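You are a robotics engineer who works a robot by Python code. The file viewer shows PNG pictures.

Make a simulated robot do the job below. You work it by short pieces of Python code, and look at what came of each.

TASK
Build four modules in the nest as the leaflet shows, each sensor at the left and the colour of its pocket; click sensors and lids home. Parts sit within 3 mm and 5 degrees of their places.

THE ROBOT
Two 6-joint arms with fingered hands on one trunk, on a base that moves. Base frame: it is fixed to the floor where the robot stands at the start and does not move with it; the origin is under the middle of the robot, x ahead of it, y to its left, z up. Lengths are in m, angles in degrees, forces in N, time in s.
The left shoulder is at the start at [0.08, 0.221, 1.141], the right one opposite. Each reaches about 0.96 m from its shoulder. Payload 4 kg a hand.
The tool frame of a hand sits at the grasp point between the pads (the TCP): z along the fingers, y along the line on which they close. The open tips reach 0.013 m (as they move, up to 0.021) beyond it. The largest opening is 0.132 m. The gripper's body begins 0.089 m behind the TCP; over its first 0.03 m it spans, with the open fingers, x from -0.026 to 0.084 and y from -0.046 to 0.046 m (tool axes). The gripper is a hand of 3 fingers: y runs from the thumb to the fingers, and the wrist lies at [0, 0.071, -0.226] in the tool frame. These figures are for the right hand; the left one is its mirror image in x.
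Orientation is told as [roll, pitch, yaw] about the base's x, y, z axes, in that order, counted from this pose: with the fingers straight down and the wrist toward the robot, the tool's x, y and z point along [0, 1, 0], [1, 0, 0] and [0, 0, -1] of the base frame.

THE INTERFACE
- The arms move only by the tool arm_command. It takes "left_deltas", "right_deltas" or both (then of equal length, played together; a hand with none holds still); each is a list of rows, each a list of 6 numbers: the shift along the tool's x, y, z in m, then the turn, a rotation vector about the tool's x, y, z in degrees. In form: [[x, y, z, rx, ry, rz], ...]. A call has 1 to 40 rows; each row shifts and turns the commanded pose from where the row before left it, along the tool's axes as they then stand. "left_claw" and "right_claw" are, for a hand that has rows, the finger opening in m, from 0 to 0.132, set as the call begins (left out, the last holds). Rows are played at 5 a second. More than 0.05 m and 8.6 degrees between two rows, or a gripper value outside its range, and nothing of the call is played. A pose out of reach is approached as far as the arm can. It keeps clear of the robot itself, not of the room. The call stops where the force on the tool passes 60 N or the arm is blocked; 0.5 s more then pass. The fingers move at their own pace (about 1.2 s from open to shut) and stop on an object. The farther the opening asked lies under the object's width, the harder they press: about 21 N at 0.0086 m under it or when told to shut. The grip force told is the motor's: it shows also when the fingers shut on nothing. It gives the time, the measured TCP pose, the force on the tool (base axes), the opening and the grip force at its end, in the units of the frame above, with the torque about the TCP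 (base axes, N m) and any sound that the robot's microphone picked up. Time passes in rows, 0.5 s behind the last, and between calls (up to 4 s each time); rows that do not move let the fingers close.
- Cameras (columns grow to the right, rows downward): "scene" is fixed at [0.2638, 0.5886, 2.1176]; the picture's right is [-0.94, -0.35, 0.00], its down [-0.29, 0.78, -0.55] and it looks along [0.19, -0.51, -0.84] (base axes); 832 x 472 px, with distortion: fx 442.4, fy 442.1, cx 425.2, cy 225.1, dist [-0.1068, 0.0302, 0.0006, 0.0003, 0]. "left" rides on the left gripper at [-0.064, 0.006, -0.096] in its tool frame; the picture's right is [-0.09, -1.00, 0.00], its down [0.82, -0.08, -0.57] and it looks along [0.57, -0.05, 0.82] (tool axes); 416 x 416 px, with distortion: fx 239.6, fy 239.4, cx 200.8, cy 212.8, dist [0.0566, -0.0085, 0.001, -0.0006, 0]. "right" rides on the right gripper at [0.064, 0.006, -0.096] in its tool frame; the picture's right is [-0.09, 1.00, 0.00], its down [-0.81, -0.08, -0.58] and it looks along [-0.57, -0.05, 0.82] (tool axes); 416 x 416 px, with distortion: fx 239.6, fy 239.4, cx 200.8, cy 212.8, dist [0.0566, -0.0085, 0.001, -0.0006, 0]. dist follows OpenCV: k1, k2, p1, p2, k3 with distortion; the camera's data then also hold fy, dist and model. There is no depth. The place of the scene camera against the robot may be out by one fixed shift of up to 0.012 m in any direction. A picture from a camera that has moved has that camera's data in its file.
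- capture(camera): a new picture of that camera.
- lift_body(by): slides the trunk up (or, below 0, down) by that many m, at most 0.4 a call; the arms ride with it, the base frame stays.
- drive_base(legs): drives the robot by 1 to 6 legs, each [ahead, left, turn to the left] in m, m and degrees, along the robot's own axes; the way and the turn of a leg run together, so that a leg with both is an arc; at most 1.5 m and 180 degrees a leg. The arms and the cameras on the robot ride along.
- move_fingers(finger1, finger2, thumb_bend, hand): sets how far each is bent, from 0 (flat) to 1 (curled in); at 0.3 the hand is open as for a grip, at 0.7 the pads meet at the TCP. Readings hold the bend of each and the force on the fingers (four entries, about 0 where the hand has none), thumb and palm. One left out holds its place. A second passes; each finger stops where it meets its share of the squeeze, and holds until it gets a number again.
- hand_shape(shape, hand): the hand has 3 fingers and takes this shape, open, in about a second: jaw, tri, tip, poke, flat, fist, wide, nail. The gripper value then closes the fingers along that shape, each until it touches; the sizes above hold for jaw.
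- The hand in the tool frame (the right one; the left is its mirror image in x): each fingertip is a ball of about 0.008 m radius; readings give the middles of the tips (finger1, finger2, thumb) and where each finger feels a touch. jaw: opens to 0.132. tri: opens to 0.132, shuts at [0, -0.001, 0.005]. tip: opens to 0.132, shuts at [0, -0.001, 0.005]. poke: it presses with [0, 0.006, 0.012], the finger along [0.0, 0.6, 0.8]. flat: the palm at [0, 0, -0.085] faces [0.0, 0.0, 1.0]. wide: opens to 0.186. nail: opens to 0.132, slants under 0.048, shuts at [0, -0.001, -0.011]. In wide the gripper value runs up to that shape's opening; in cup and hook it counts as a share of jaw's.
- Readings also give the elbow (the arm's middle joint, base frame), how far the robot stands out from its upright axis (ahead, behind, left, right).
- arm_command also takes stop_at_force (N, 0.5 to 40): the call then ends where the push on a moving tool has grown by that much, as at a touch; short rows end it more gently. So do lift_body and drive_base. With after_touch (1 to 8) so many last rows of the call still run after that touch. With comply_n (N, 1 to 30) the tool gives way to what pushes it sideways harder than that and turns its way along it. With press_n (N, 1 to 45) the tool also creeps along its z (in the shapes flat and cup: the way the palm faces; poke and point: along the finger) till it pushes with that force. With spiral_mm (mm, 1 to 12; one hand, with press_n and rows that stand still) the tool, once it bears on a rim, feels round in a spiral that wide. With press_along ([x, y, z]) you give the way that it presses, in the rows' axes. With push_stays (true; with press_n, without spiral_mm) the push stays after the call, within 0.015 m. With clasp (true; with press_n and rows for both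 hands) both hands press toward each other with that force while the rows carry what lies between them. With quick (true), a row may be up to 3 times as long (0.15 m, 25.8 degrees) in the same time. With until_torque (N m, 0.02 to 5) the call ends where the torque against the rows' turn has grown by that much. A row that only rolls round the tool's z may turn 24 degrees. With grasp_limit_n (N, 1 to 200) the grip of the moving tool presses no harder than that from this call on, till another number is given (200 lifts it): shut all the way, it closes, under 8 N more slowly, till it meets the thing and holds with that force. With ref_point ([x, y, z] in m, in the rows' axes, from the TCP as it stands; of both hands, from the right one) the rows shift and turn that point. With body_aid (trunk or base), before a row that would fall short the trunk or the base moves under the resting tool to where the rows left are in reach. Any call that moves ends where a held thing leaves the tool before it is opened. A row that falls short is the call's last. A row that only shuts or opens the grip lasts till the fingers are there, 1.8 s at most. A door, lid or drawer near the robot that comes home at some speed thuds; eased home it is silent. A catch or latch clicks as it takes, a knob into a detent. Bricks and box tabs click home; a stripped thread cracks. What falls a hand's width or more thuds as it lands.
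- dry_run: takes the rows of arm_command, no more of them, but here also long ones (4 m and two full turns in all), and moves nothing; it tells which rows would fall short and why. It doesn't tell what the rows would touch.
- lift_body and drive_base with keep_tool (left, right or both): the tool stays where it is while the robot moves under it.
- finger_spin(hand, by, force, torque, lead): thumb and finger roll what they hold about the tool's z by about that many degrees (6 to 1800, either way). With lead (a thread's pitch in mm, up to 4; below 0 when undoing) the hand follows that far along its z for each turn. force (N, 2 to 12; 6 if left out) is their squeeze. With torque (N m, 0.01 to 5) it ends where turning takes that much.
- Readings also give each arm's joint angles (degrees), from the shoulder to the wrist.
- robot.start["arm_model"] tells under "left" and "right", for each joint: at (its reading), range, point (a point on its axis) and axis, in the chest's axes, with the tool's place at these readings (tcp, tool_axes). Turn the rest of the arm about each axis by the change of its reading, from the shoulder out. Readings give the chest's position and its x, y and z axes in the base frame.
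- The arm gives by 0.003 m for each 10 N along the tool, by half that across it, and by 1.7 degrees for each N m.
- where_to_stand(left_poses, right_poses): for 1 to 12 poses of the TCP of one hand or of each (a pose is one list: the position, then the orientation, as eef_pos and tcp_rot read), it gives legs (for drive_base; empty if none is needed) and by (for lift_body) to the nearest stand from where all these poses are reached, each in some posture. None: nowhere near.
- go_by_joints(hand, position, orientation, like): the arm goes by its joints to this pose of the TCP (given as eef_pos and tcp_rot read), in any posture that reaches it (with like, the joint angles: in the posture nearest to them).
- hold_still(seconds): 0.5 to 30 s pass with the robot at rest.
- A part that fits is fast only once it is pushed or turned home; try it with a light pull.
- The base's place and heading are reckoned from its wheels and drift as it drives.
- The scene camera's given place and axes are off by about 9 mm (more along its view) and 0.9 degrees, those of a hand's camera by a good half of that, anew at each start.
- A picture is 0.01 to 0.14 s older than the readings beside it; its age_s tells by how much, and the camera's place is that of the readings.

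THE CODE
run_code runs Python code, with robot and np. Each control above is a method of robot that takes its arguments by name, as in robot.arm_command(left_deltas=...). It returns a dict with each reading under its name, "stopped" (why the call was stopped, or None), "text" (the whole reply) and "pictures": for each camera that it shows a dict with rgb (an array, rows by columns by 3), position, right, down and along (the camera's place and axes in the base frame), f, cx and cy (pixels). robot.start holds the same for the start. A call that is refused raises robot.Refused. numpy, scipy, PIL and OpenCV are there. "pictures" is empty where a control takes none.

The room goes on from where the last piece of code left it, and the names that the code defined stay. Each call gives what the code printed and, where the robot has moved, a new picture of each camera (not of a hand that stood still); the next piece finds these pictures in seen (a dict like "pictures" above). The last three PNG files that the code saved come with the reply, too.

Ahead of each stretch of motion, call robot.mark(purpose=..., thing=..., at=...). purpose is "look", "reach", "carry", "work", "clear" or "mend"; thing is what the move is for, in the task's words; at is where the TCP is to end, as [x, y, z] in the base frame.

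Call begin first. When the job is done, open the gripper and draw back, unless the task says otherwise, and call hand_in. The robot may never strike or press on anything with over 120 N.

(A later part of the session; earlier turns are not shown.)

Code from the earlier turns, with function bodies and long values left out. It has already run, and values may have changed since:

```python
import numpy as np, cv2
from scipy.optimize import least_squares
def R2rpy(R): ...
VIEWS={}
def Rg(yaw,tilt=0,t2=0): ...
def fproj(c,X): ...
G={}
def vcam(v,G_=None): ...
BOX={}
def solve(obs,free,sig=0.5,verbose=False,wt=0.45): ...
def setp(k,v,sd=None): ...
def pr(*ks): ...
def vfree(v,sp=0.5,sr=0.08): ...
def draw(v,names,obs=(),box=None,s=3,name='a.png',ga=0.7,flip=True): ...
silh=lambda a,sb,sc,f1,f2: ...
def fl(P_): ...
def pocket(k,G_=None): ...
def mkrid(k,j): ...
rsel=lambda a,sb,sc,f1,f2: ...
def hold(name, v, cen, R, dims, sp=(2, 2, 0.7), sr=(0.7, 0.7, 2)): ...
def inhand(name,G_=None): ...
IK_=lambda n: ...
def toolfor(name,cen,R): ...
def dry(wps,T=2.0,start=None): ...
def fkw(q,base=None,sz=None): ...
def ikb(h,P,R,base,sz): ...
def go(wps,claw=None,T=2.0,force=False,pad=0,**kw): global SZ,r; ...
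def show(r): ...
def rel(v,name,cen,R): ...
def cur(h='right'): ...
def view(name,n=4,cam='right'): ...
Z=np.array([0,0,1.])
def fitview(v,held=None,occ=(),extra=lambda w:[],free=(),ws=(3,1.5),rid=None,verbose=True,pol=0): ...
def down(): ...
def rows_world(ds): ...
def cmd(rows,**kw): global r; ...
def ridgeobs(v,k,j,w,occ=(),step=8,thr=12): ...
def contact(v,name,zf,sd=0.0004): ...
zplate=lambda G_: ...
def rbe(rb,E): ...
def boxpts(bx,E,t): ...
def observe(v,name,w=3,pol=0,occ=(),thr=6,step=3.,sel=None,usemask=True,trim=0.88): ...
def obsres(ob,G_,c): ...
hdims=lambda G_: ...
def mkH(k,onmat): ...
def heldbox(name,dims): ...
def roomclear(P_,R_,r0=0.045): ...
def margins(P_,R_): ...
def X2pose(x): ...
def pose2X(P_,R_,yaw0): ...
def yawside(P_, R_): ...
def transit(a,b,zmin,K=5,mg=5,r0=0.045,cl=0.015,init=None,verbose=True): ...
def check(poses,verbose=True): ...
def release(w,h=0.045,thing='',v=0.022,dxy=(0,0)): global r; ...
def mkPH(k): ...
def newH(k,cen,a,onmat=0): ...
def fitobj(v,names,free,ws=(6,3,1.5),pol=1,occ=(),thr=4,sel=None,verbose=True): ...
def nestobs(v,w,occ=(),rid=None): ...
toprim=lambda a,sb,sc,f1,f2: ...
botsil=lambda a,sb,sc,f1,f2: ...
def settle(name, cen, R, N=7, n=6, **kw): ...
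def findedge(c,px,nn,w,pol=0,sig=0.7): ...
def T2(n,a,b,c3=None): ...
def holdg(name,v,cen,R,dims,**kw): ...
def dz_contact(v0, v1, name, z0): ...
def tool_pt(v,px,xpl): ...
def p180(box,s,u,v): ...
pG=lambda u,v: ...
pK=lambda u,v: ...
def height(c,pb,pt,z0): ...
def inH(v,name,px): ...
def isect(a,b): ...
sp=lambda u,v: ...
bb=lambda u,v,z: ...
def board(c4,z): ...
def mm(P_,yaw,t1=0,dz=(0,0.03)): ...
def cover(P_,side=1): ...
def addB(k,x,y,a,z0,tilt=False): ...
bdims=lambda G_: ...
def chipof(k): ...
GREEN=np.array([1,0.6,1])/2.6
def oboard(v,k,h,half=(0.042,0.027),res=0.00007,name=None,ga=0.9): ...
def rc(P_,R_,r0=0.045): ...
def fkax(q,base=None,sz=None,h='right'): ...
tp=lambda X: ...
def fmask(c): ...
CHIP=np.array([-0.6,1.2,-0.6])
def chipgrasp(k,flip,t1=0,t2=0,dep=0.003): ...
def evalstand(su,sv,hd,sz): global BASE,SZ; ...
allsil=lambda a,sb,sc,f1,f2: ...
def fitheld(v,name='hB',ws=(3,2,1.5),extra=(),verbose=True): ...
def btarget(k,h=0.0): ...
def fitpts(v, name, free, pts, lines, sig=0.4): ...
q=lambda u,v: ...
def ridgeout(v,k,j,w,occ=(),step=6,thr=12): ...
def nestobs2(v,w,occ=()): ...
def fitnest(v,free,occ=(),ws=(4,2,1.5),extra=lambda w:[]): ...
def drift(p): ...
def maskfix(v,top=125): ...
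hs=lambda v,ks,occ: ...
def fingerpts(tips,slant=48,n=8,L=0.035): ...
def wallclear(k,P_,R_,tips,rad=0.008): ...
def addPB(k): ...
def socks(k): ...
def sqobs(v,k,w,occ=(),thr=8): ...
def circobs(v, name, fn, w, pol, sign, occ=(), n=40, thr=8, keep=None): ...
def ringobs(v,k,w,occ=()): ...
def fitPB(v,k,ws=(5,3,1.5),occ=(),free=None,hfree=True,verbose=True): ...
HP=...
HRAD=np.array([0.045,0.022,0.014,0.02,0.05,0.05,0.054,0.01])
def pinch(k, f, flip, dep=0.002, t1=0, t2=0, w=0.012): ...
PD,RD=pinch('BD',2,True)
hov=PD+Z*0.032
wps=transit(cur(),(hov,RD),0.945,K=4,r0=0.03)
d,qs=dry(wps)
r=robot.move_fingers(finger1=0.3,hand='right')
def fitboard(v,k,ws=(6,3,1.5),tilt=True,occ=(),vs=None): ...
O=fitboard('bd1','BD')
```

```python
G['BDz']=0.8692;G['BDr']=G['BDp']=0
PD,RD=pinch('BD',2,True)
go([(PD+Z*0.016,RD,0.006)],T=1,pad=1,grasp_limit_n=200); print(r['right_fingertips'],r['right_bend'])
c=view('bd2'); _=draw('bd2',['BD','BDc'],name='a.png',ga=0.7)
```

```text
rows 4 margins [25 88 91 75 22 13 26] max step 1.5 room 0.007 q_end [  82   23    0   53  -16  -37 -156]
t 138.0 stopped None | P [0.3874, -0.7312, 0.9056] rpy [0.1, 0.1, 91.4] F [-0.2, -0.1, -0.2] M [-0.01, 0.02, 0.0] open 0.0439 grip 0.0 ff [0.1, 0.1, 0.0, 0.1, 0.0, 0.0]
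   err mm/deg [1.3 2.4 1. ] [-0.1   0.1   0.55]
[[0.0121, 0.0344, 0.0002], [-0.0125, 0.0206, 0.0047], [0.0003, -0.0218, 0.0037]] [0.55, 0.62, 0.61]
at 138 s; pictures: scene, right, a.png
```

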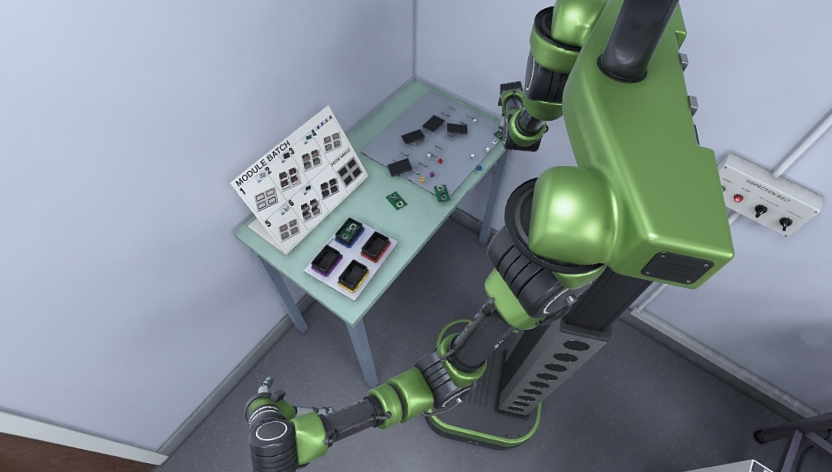

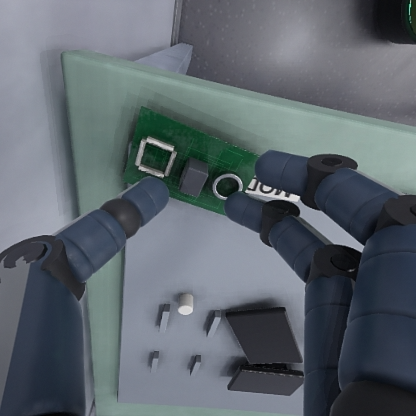

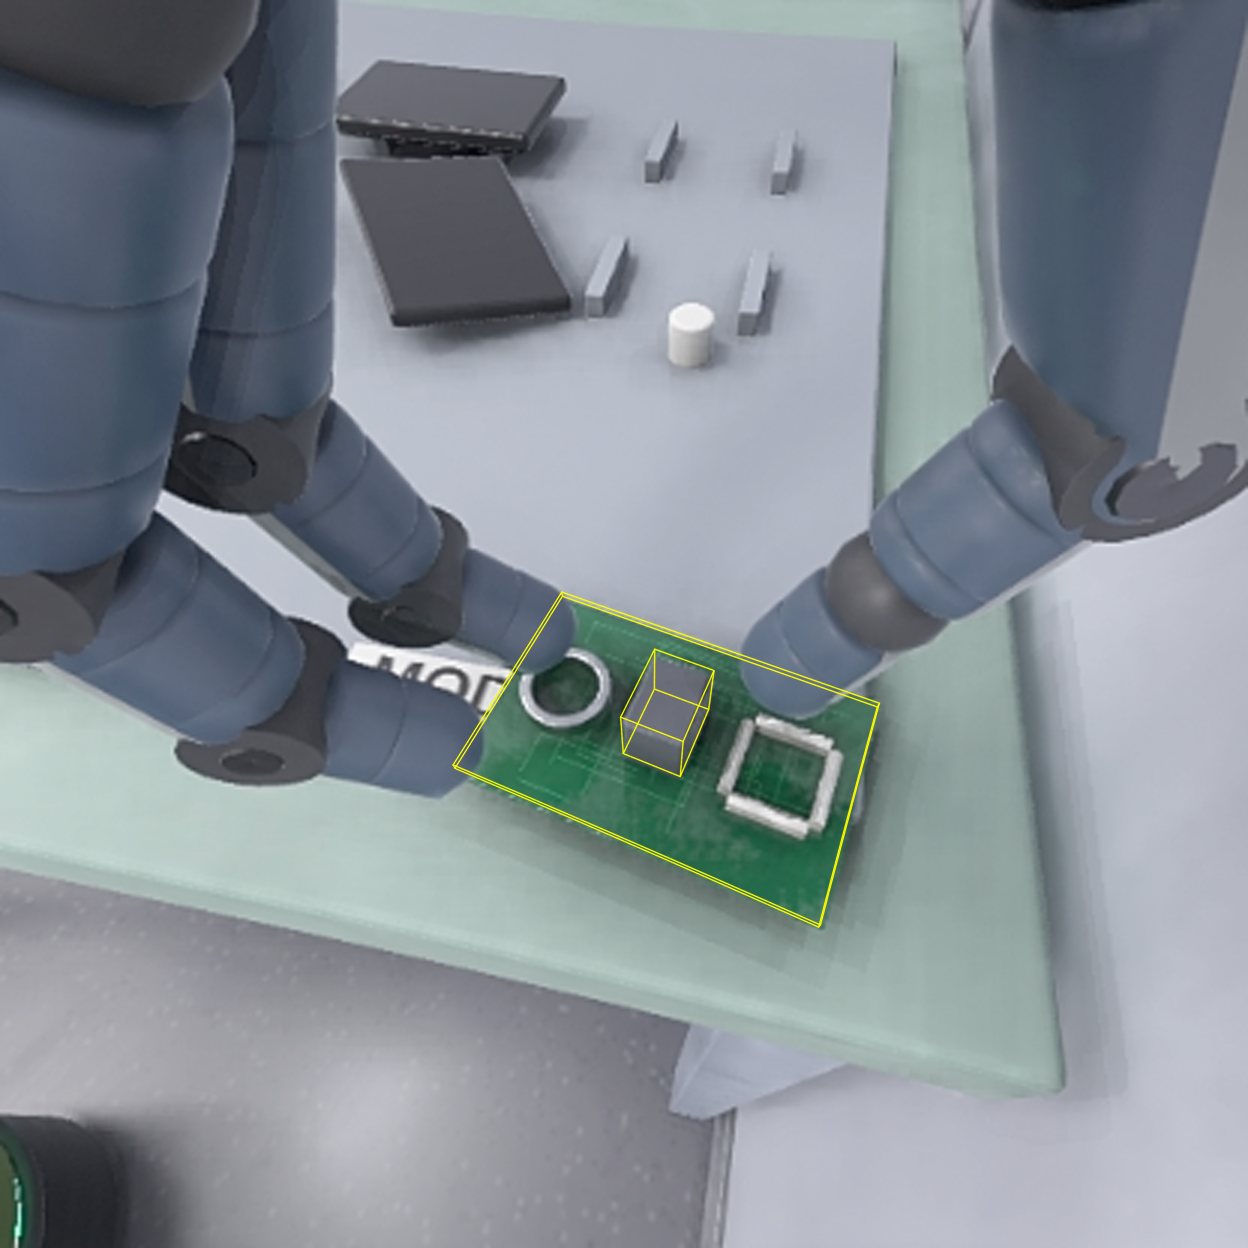

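```python
O=fitboard('bd2','BD',ws=(3,1.5)); 
O=fitboard('bd2','BD',ws=(1.5,),tilt=False) if (G.update(BDz=0.8692,BDr=0,BDp=0) is None) else None
PD,RD=pinch('BD',2,True,dep=0.0018)
go([(PD+Z*0.008,RD,0.003),(PD,RD,0.003)],T=1,pad=0); print(r['right_fingertips'],r['right_bend'],r.get('right_touch'))
c=view('bd3')
def fitviewB(v,k,ws=(4,1.5)):
    for w in ws:
        O=[observe(v,k,w,GREEN,[k+'c'],sel=silh,trim=.9,thr=4)]+sqobs(v,k,min(w,3))+ringobs(v,k,min(w,3)); solve(O,vfree(v),verbose=w==ws[-1])
    pr(*vfree(v)[3:]); return O
O=fitviewB('bd3','BD'); print('tool err',np.round(RD.T@(cur()[0]-PD)*1e3,2)); _=draw('bd3',['BD','BDc'],O,box=(100,90,330,250),s=6,name='a.png',ga=0.7)
```

```text
bd2 BD:82/0.43 BDs0:18/0.13 BDs1:22/0.12 BDs2:26/0.18 BDs3:24/0.15 ro:29/0.19 ri:29/0.13 BDc:51/0.15
BDx=0.3910(0.0002)  BDy=-0.7350(0.0001)  BDa=-115.4999(0.2828)  BDz=0.8691(0.0003)  BDr=0.1981(0.5417)  BDp=0.4943(0.5494)
bd2 BD:82/0.42 BDs0:17/0.16 BDs1:22/0.10 BDs2:26/0.18 BDs3:24/0.11 ro:29/0.24 ri:29/0.12 BDc:51/0.21
BDx=0.3909(0.0001)  BDy=-0.7350(0.0001)  BDa=-115.6678(0.1794)
rows 7 margins [25 89 94 78 19 15 19] max step 1.0 room 0.007 q_end [  82   24    0   47  -16  -34 -156]
t 140.0 stopped None | P [0.3856, -0.7345, 0.8899] rpy [-0.3, -0.1, 91.3] F [-0.8, -0.3, 5.3] M [0.11, -0.03, 0.06] open 0.0707 grip 2.5 ff [0.1, 4.9, 0.1, 0.1, 0.0, 0.1]
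   err mm/deg [ 0.3 -0.8  1.1] [ 0.11 -0.3  -0.52]
[[0.0121, 0.0615, 0.0078], [-0.0125, 0.0206, 0.0047], [0.0003, -0.0218, 0.0037]] [0.37, 0.62, 0.61] [None, [-0.0066, 0.0199, 0.0156], None]
bd3 BD:93/0.28 BDs1:21/0.07 BDs2:30/0.14 BDs3:24/0.16 ro:10/0.39
bd3_d3=0.4544(0.1443)  bd3_d4=0.7644(0.0926)  bd3_d5=0.6887(0.2771)
tool err [-0.95 -0.86 -1.39]
at 140 s; pictures: scene, right, a.png
```

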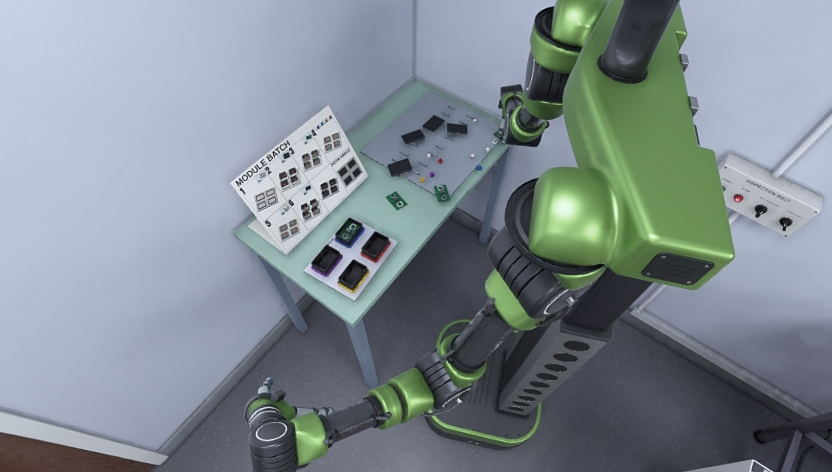

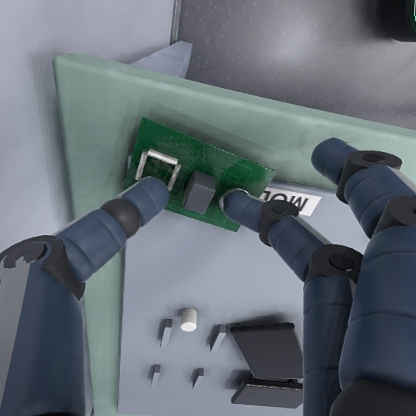

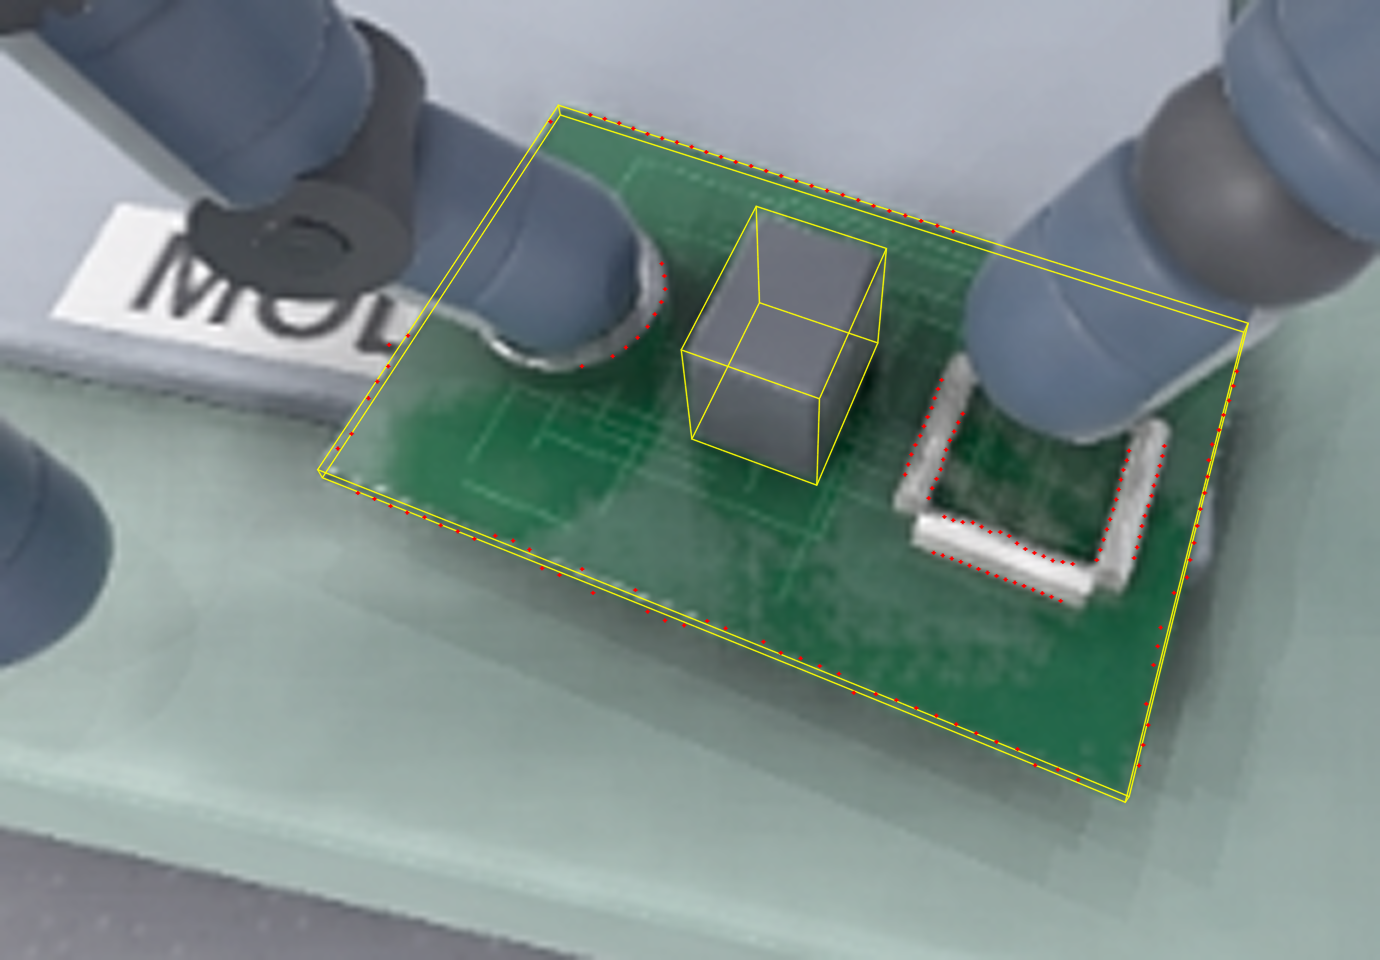

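```python
HP=HP[:7]; HRAD=HRAD[:7]
PD,RD=chipgrasp('BD',True,0,-1.5,dep=0.0028); print(PD,R2rpy(RD),np.round(margins(PD,RD)[0]),roomclear(PD,RD,0.03))
robot.mark(purpose='mend',thing='board (second; three tips on its chip)',at=fl(PD))
P0,R0c=cur()
go([(P0+Z*0.011,R0c,0.011),(PD+Z*0.014,RD,0.01,6)],claw=0.021,T=1,pad=0); print(r['right_shape'],r['right_fingertips'],r['right_bend'],r.get('right_touch'))
c=view('bd4'); O=fitboard('bd4','BD',ws=(3,1.5),tilt=False); _=draw('bd4',['BD','BDc'],O,box=(100,90,330,250),s=6,name='a.png',ga=0.7)
```

```text
[ 0.39154844 -0.73357741  0.88847027] [ 0.         -1.5        64.33216107] [ 28.  92. 109.  70.  30.  58.  10.] 0.006429134480582589
rows 7 margins [25 90 96 67 20 16 15] max step 9.1 room 0.005 q_end [  79   28    0   44  -36  -48 -117]
t 142.0 stopped None | P [0.3903, -0.7333, 0.899] rpy [0.1, -1.1, 64.7] F [-0.2, 0.4, 0.4] M [-0.01, 0.0, 0.02] open 0.0202 grip 0.0 ff [0.1, 0.1, 0.1, 0.0, 0.0, 0.0]
   err mm/deg [-1.2  0.3 -3.5] [-0.32  0.26  0.37]
tip [[0.012, 0.0181, 0.0041], [-0.0126, 0.0151, 0.0038], [-0.0006, -0.015, 0.0032]] [0.64, 0.66, 0.65] None
bd4 BD:74/0.62 BDs1:13/0.05 BDs2:26/0.20 BDs3:24/0.38 BDc:45/0.37
BDx=0.3904(0.0001)  BDy=-0.7351(0.0001)  BDa=-116.5146(0.2442)
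at 142 s; pictures: scene, right, a.png
```

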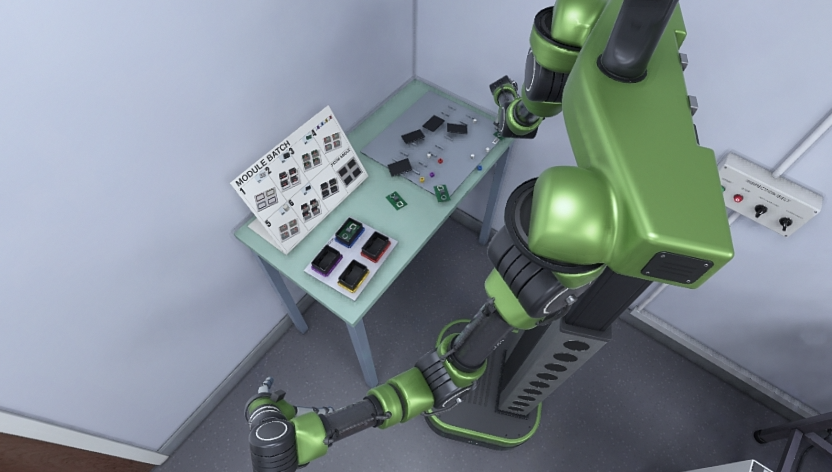

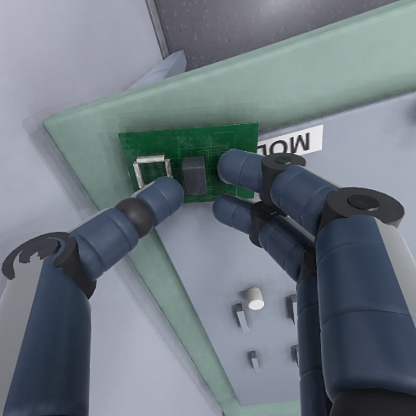

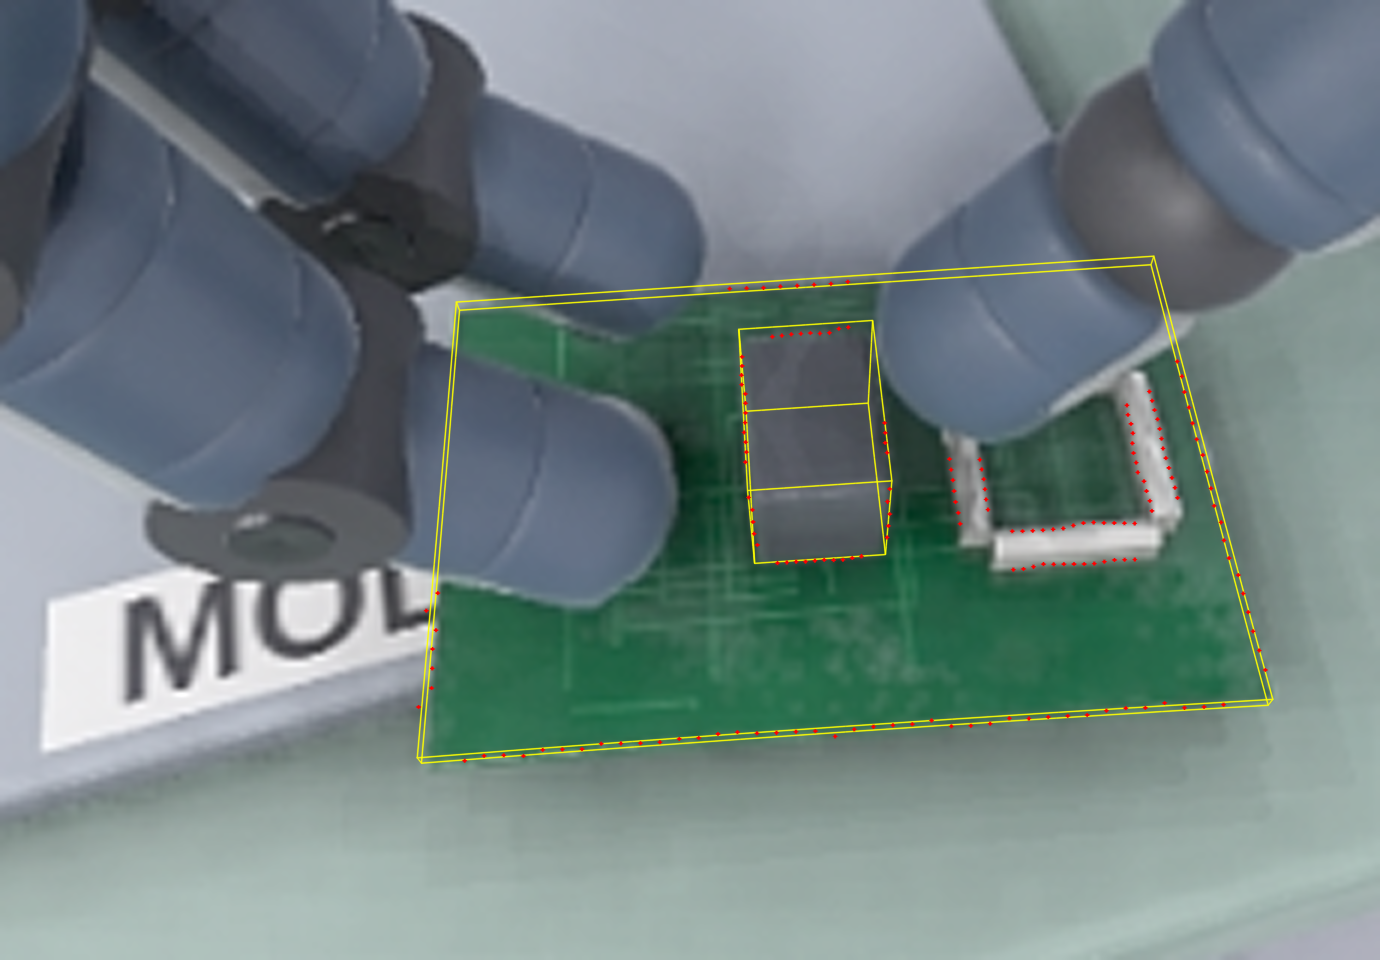

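```python
def fittips(v,idx=(0,1,2),rad=0.008,box=None,name=None,w0=5):
    c=vcam(v); out=np.array(VIEWS[v]['tips'],float); obs=[]
    for i in idx:
        s=-1 if i==2 else 1; x=[0.012,-0.012,0.][i]; p=out[i].copy(); p[0]=x
        def sil(p,an,rad=rad):
            C=c['Pt']+c['Rt']@p; d=C-c['position']; L=np.linalg.norm(d); d/=L
            e1=-s*c['Rt'][:,1]; e1=e1-d*(e1@d); e1/=np.linalg.norm(e1); e2=np.cross(d,e1); e2*=np.sign(e2@c['Rt'][:,2])
            return fproj(c,C+rad*L/np.sqrt(L*L-rad*rad)*(np.cos(an)[:,None]*e1+np.sin(an)[:,None]*e2)),fproj(c,C)
        an=np.radians(np.linspace(-50,55,22))
        for w in (w0,2.5,1.5):
            px,pc_=sil(p,an); nn=px-pc_; nn/=np.linalg.norm(nn,axis=1,keepdims=True); me,st=findedge(VIEWS[v],px,nn,w,0); k=st>3
            f=lambda z:np.r_[((sil(np.array([x,z[0]*1e-3,z[1]*1e-3]),an)[0]-me)*nn).sum(1)[k],(z-out[i,1:]*1e3)/6]
            s_=least_squares(f,p[1:]*1e3,loss='cauchy',f_scale=0.4); p[1:]=s_.x*1e-3
        print(i,np.round(p*1e3,1),'res %.2f'%np.median(np.abs(s_.fun[:-2])),end=' | '); out[i]=p; obs.append(dict(v=v,me=me[k]))
    print(); return out,obs
tp_,ob=fittips('bd4'); _=draw('bd4',[],ob,box=(130,130,280,240),s=8,name='a.png',ga=0.7)
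print('thumb nail room vs. chip: fit', np.round(RD.T@(cur()[0]-PD)*1e3,1))
for v in ['bb10','bb13','bb14','bb17','bd3']: print(v,np.round(np.array(VIEWS[v]['tips'])[:,1:]*1e3,1).tolist()); fittips(v,idx=(1,2) if v=='bd3' else (0,1,2))
```

```text
0 [12.  18.   2.2] res 0.13 | 1 [-12.   14.8   4.8] res 0.11 | 2 [  0.  -14.5   3. ] res 0.18 | 
thumb nail room vs. chip: fit [  0.5   0.7 -11.1]
bb10 [[20.8, 5.3], [20.6, 5.0], [-23.2, 4.7]]
0 [12.  20.8  3.9] res 0.10 | 1 [-12.   21.4   5.9] res 0.05 | 2 [  0.  -22.4   4.9] res 0.14 | 
bb13 [[8.6, 5.5], [11.0, 3.9], [-15.5, 3.1]]
0 [12.   8.5  4.3] res 0.09 | 1 [-12.   10.8   4.4] res 0.27 | 2 [  0.  -14.9   3.4] res 0.40 | 
bb14 [[6.9, 5.3], [10.8, 4.3], [-14.9, 3.9]]
0 [12.   7.   3.5] res 0.07 | 1 [-12.    9.8   4. ] res 0.26 | 2 [  0.  -16.4   6.6] res 0.57 | 
bb17 [[5.0, 5.4], [10.8, 4.3], [-12.8, 3.2]]
0 [12.   5.6  3.7] res 0.15 | 1 [-12.   10.2   3.2] res 0.42 | 2 [  0.  -12.8   3. ] res 0.42 | 
bd3 [[61.5, 7.8], [20.6, 4.7], [-21.8, 3.7]]
1 [-12.   20.1   6.2] res 0.27 | 2 [  0.  -21.8   3.9] res 0.21 |
at 142 s; pictures: a.png
```

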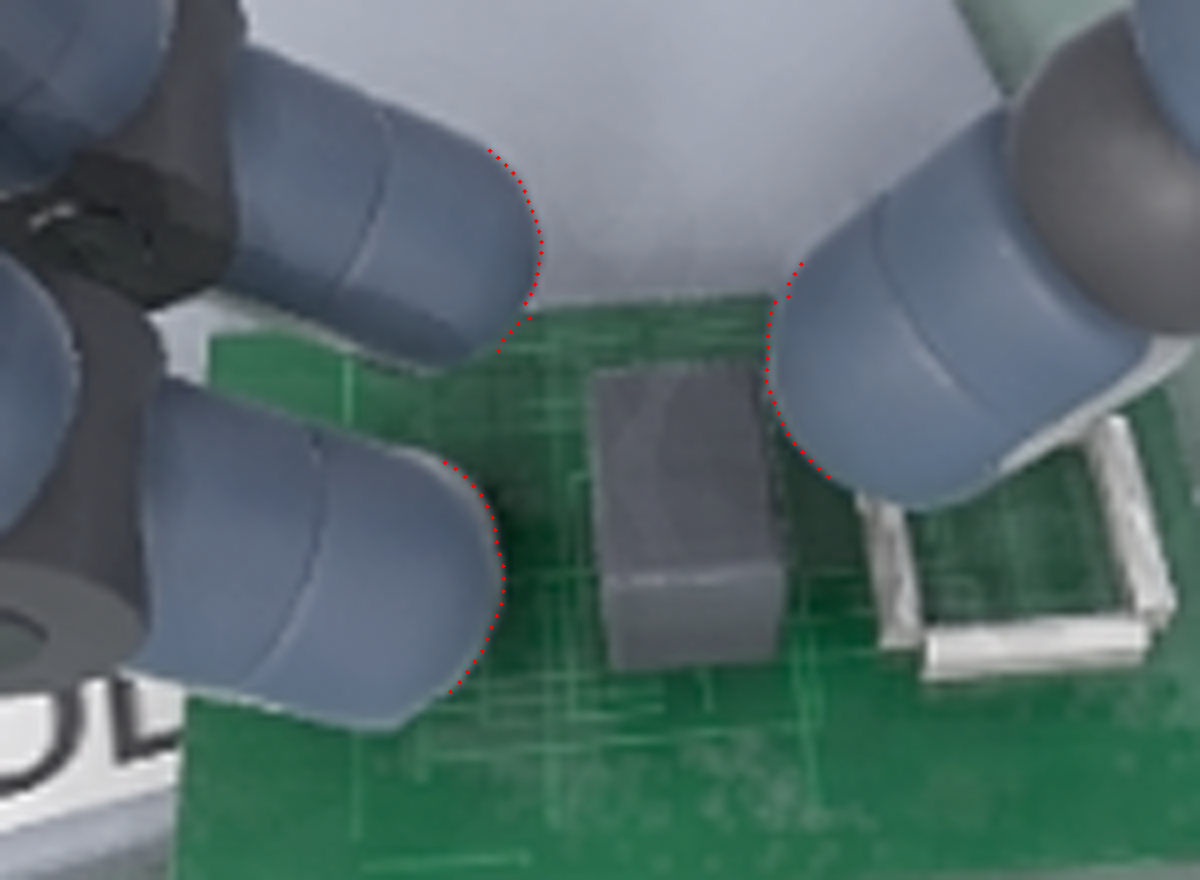

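```python
def chipgrasp(k,flip,t1=0,t2=0,dep=0.003,yc=-0.0007,zc=0.0042):
    cb=BOX[k+'c'](G,None); Rb=cb[1]; R_=Rb@Rg(180 if flip else 0,t1,t2)
    return cb[0]+Rb[:,2]*(cb[2][2]-dep)-R_@np.array([0,yc,zc]),R_
setp('BDa',-116.2,5)
PD,RD=chipgrasp('BD',True,0,-1.0,dep=0.0026,yc=0.0007)
robot.mark(purpose='reach',thing='board (second, by its chip)',at=fl(PD))
go([(PD+Z*0.006,RD,0.004),(PD,RD,0.003)],T=1,pad=0); print(r['right_fingertips'],r.get('right_touch'))
c=view('bd5'); O=fitviewB('bd5','BD'); print('tool err',np.round(RD.T@(cur()[0]-PD)*1e3,2)); _=draw('bd5',['BD','BDc'],O,box=(100,90,330,250),s=6,name='a.png',ga=0.7)
```

```text
rows 5 margins [ 28  90 104  67  30  56  10] max step 1.8 room 0.005 q_end [  79   30    0   38  -39  -45 -112]
t 143.5 stopped None | P [0.3898, -0.7335, 0.8895] rpy [-0.1, -1.4, 63.9] F [-1.4, 0.9, 2.3] M [0.03, 0.01, 0.04] open 0.0211 grip 0.0 ff [0.0, 2.0, 0.0, 0.0, 0.0, 0.0]
   err mm/deg [-0.7  1.4  1.7] [ 0.31 -0.27  0.1 ]
[[0.0128, 0.0175, 0.0051], [-0.0122, 0.0183, 0.0048], [-0.0003, -0.0206, 0.0042]] [None, [-0.0067, 0.0177, 0.0146], None]
bd5 BD:78/0.34 BDs1:3/0.05 BDs2:25/0.21 BDs3:10/0.21 ro:3/0.16
bd5_d3=-0.6317(0.1267)  bd5_d4=0.3170(0.1454)  bd5_d5=0.5948(0.2854)
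tool err [ 1.22  1.15 -1.74]
at 143 s; pictures: scene, right, a.png
```

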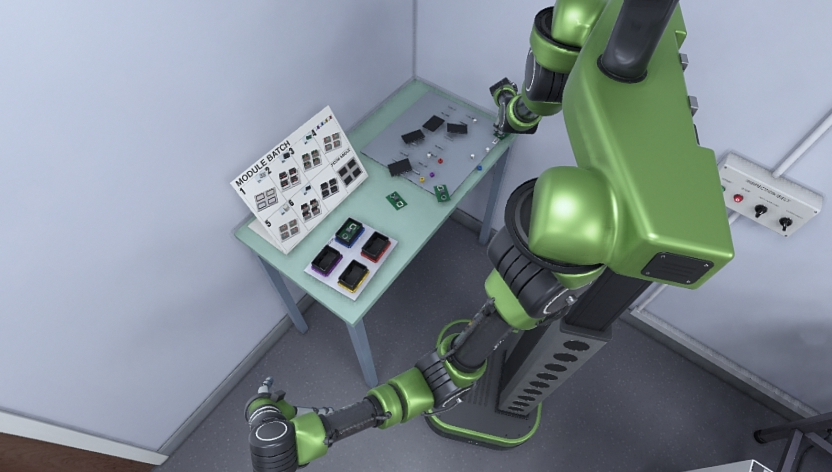

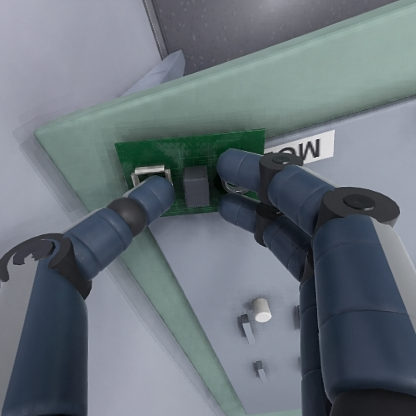

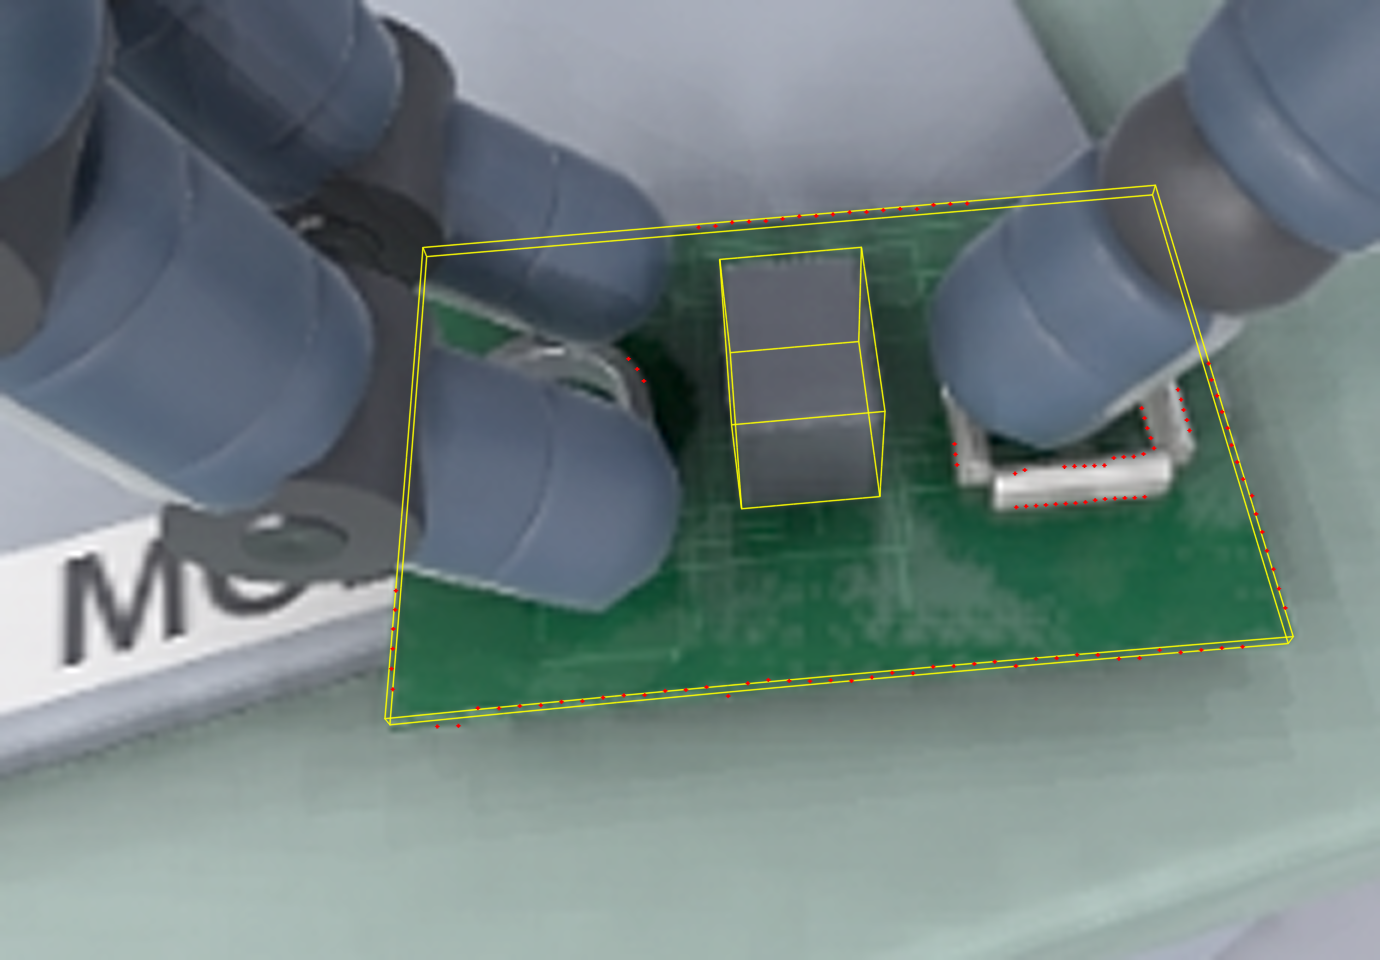

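```python
cmd([[-0.0012,0.0003,0.0006,0,0,0],[0,0,0.0008,0,0,0]],right_claw=0.0065); print(r['right_fingertips'],r.get('right_touch'))
c=view('bd6'); O=fitviewB('bd6','BD'); print('tool err',np.round(RD.T@(cur()[0]-PD)*1e3,2)); _=draw('bd6',['BD','BDc'],O,box=(100,90,330,250),s=6,name='a.png',ga=0.7)
```

```text
t 144.6 stopped None | P [0.3914, -0.7337, 0.8875] rpy [-0.1, -1.4, 63.9] F [-0.1, 0.3, 0.1] M [0.04, -0.07, -0.02] open 0.0107 grip 8.7 ff [7.6, 3.0, 0.1, 0.0, 11.1, 0.1]
[[0.0124, 0.0128, 0.0051], [-0.0116, 0.0084, 0.003], [0.0003, -0.0092, 0.0017]] [[0.0099, 0.0074, 0.0045], [-0.0048, 0.0063, 0.0034], [0.0009, -0.0046, 0.0034]]
bd6 BD:43/0.84 BDs1:1/0.21 BDs3:5/0.48
bd6_d3=-0.0728(0.1792)  bd6_d4=-0.0520(0.1970)  bd6_d5=-0.1701(0.3844)
tool err [-1.04  1.07  0.63]
at 145 s; pictures: scene, right, a.png
```

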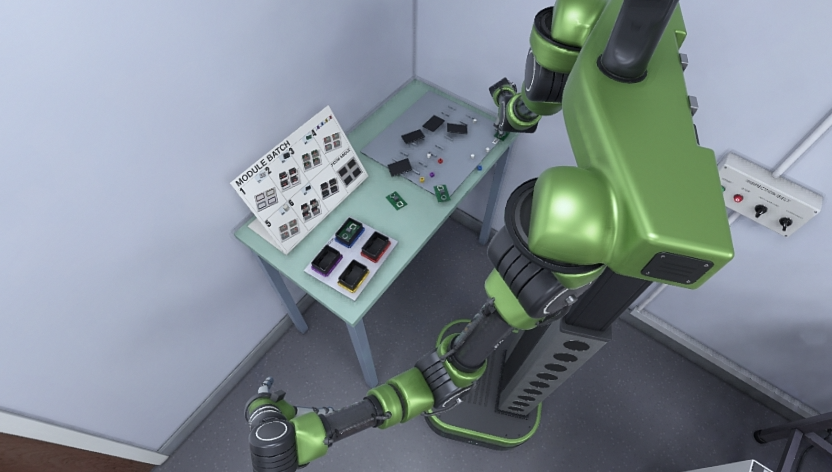

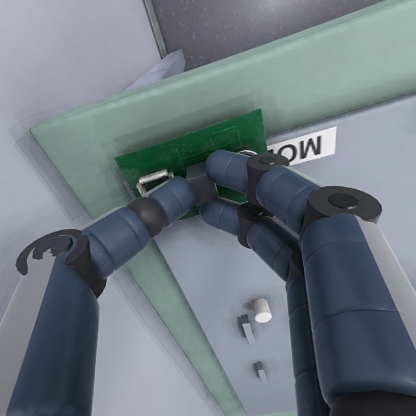

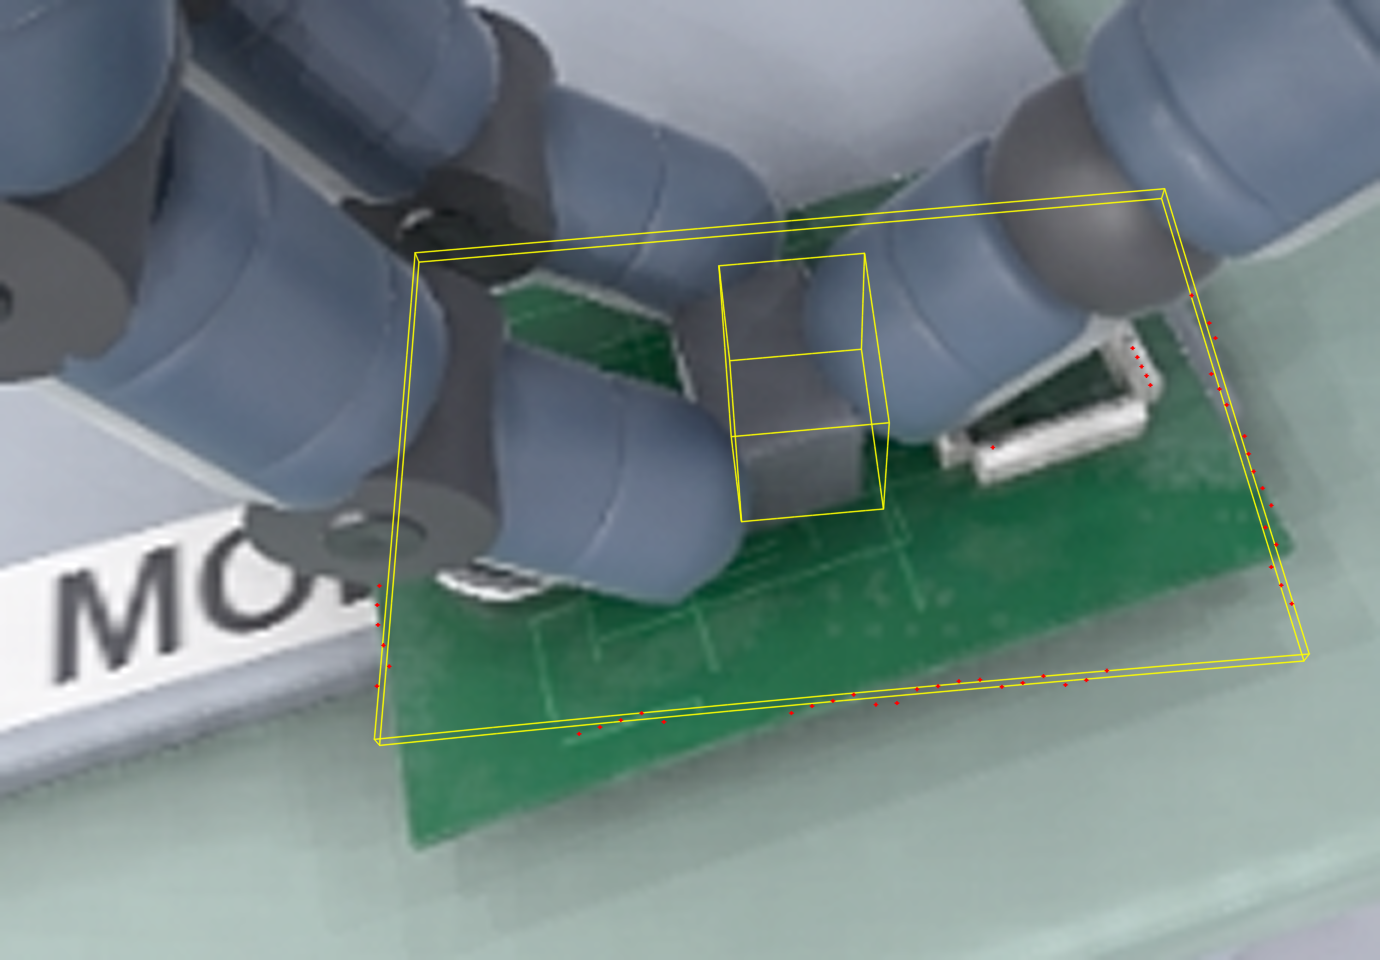

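```python
for k in vfree('bd6'): G[k]=0.
bx=(100,90,330,250); q=lambda u,v:np.array(p180(bx,6,u,v))
setp('BDa',-103,8); setp('BDr',0,4); setp('BDp',0,4); setp('BDz',0.8692,0.001)
fitpts('bd6','BD',['BD'+n for n in 'xyazrp'],[('BD',(-1,-1,-1),q(414,851)),('BD',(1,-1,-1),q(1294,548))],[('BD',(-1,1,1),(1,1,1),q(795,210)),('BD',(-1,1,1),(1,1,1),q(915,172)),('BD',(1,-1,1),(1,1,1),q(1170,320)),('BD',(-1,-1,1),(-1,1,1),q(378,610))])
O=fitboard('bd6','BD',ws=(2,1.5)); _=draw('bd6',['BD','BDc'],O,box=bx,s=6,name='a.png',ga=0.7)
def tipsin(v,k):
    c=vcam(v); b=BOX[k](G,c); X=(c['Pt']+np.array(VIEWS[v]['tips'])@c['Rt'].T-b[0])@b[1]; X[:,2]-=b[2][2]; return np.round(X*1e3,1).tolist()
print('tips rel chip top centre',tipsin('bd6','BDc'),' earlier',tipsin('bb17','hBc'))
for k in ('Py','Pr'):
    p=pocket(k).copy(); p[2]=0.905; print(k,[(y,round(mm(p,y,0,(0,))),round(mm(p,y,0,(0.028,)))) for y in (67,80,94)])
```

```text
res [-0.2  0.1  0.1 -0.  -0.   0.1  0.1 -0.3]
BDx=0.3916(0.0002)  BDy=-0.7322(0.0002)  BDa=-103.8074(0.5358)  BDz=0.8693(0.0004)  BDr=-0.9974(0.6023)  BDp=-3.8084(1.7660)
bd6 BD:72/0.35 BDs2:26/0.33 BDs3:11/0.39 ro:6/0.74 BDc:14/0.14
BDx=0.3919(0.0002)  BDy=-0.7325(0.0001)  BDa=-103.7672(0.4076)  BDz=0.8688(0.0003)  BDr=0.5406(0.9304)  BDp=-2.2882(0.9142)
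tips rel chip top centre [[-12.0, -8.7, -2.7], [-2.4, 13.8, -1.2], [12.2, -1.6, -0.8]]  earlier [[-1.9, -15.7, -4.6], [-13.4, 5.8, -2.9], [12.4, 0.1, -1.1]]
Py [(67, 8, 4), (80, 13, 7), (94, 18, 12)]
Pr [(67, 6, 1), (80, 11, 6), (94, 17, 13)]
at 145 s; pictures: a.png
```

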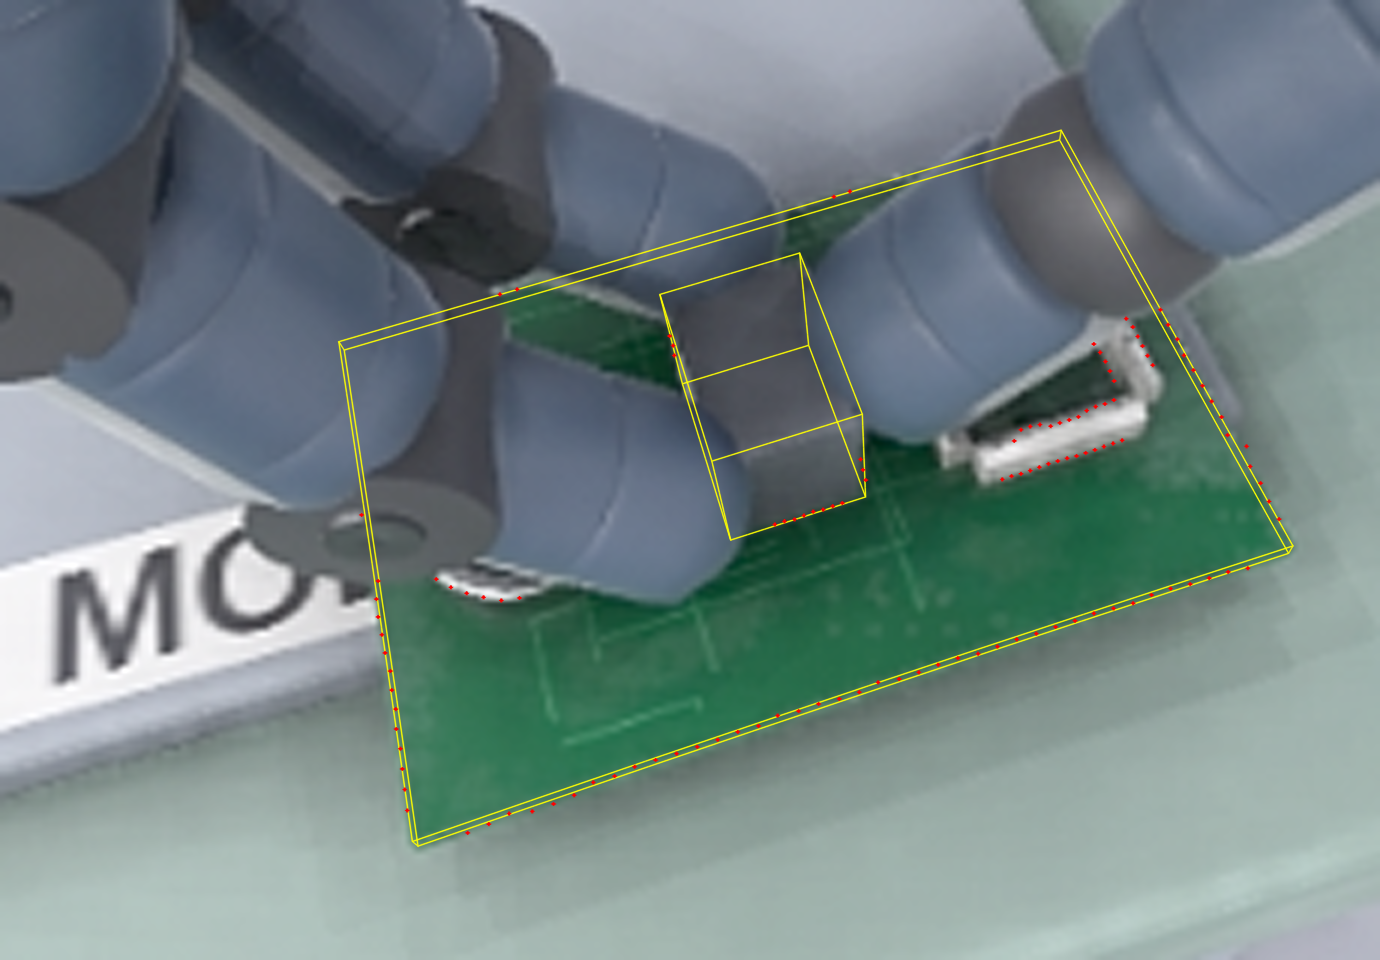

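```python
b=BOX['BD'](G,None); hold('hB','bd6',b[0],b[1],bdims,sp=(1.5,1.5,1.0),sr=(4,4,4)); socks('hB')
cen,Rb=btarget('Py'); robot.mark(purpose='carry',thing='board to the yellow housing',at=fl(cen+Z*0.018))
P0,R0c=cur(); go([(P0+Z*0.012,R0c,0.008),(P0+[0.002,0.012,0.03],R0c,0.015)],T=1); print(r['right_fingertips'],r.get('right_touch'))
def fitheld(v,name='hB',ws=(5,3,1.5),occ=()):
    for w in ws:
        O=[observe(v,name,w,GREEN,[name+'c'],sel=silh,trim=.9,thr=4,step=2)]+sqobs(v,name,min(w,3))
        if w<2: O+=[observe(v,name+'c',w,CHIP,sel=allsil,trim=.7,thr=2,step=1.5)]
        solve(O,IK_(name),verbose=w==ws[-1])
    print('inhand d',np.round([G[k] for k in IK_(name)],2),'tips',tipsin(v,name+'c')); return O
c=view('bd7'); O=fitheld('bd7'); _=draw('bd7',['hB','hBc'],O,box=bx,s=6,name='a.png',ga=0.7)
```

```text
rows 4 margins [29 85 94 62 31 53 11] max step 6.6 room 0.006 q_end [  78   24    0   53  -34  -53 -119]
t 145.9 stopped None | P [0.3938, -0.7236, 0.9156] rpy [-0.1, -1.4, 63.9] F [0.3, 0.7, 0.6] M [0.01, -0.01, 0.02] open 0.0093 grip 4.3 ff [2.9, 0.3, 0.0, 0.1, 3.1, 0.0]
   err mm/deg [-0.1 -1.3 -1.8] [-0.   -0.05  0.11]
[[0.0124, 0.0123, 0.0052], [-0.0125, 0.0089, 0.0038], [-0.0003, -0.0106, 0.0027]] [[0.0101, 0.006, 0.0045], [-0.0044, 0.0079, 0.0041], [0.0019, -0.0046, 0.0041]]
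bd7 hB:90/0.20 hBs2:22/0.37 hBs3:9/0.36 hBc:19/0.10
inhand d [-0.28 -1.47 -1.21 -3.02  4.28  4.2 ] tips [[-12.8, -7.1, -2.9], [-2.5, 15.7, -0.2], [12.7, -1.6, 0.2]]
at 146 s; pictures: scene, right, a.png
```

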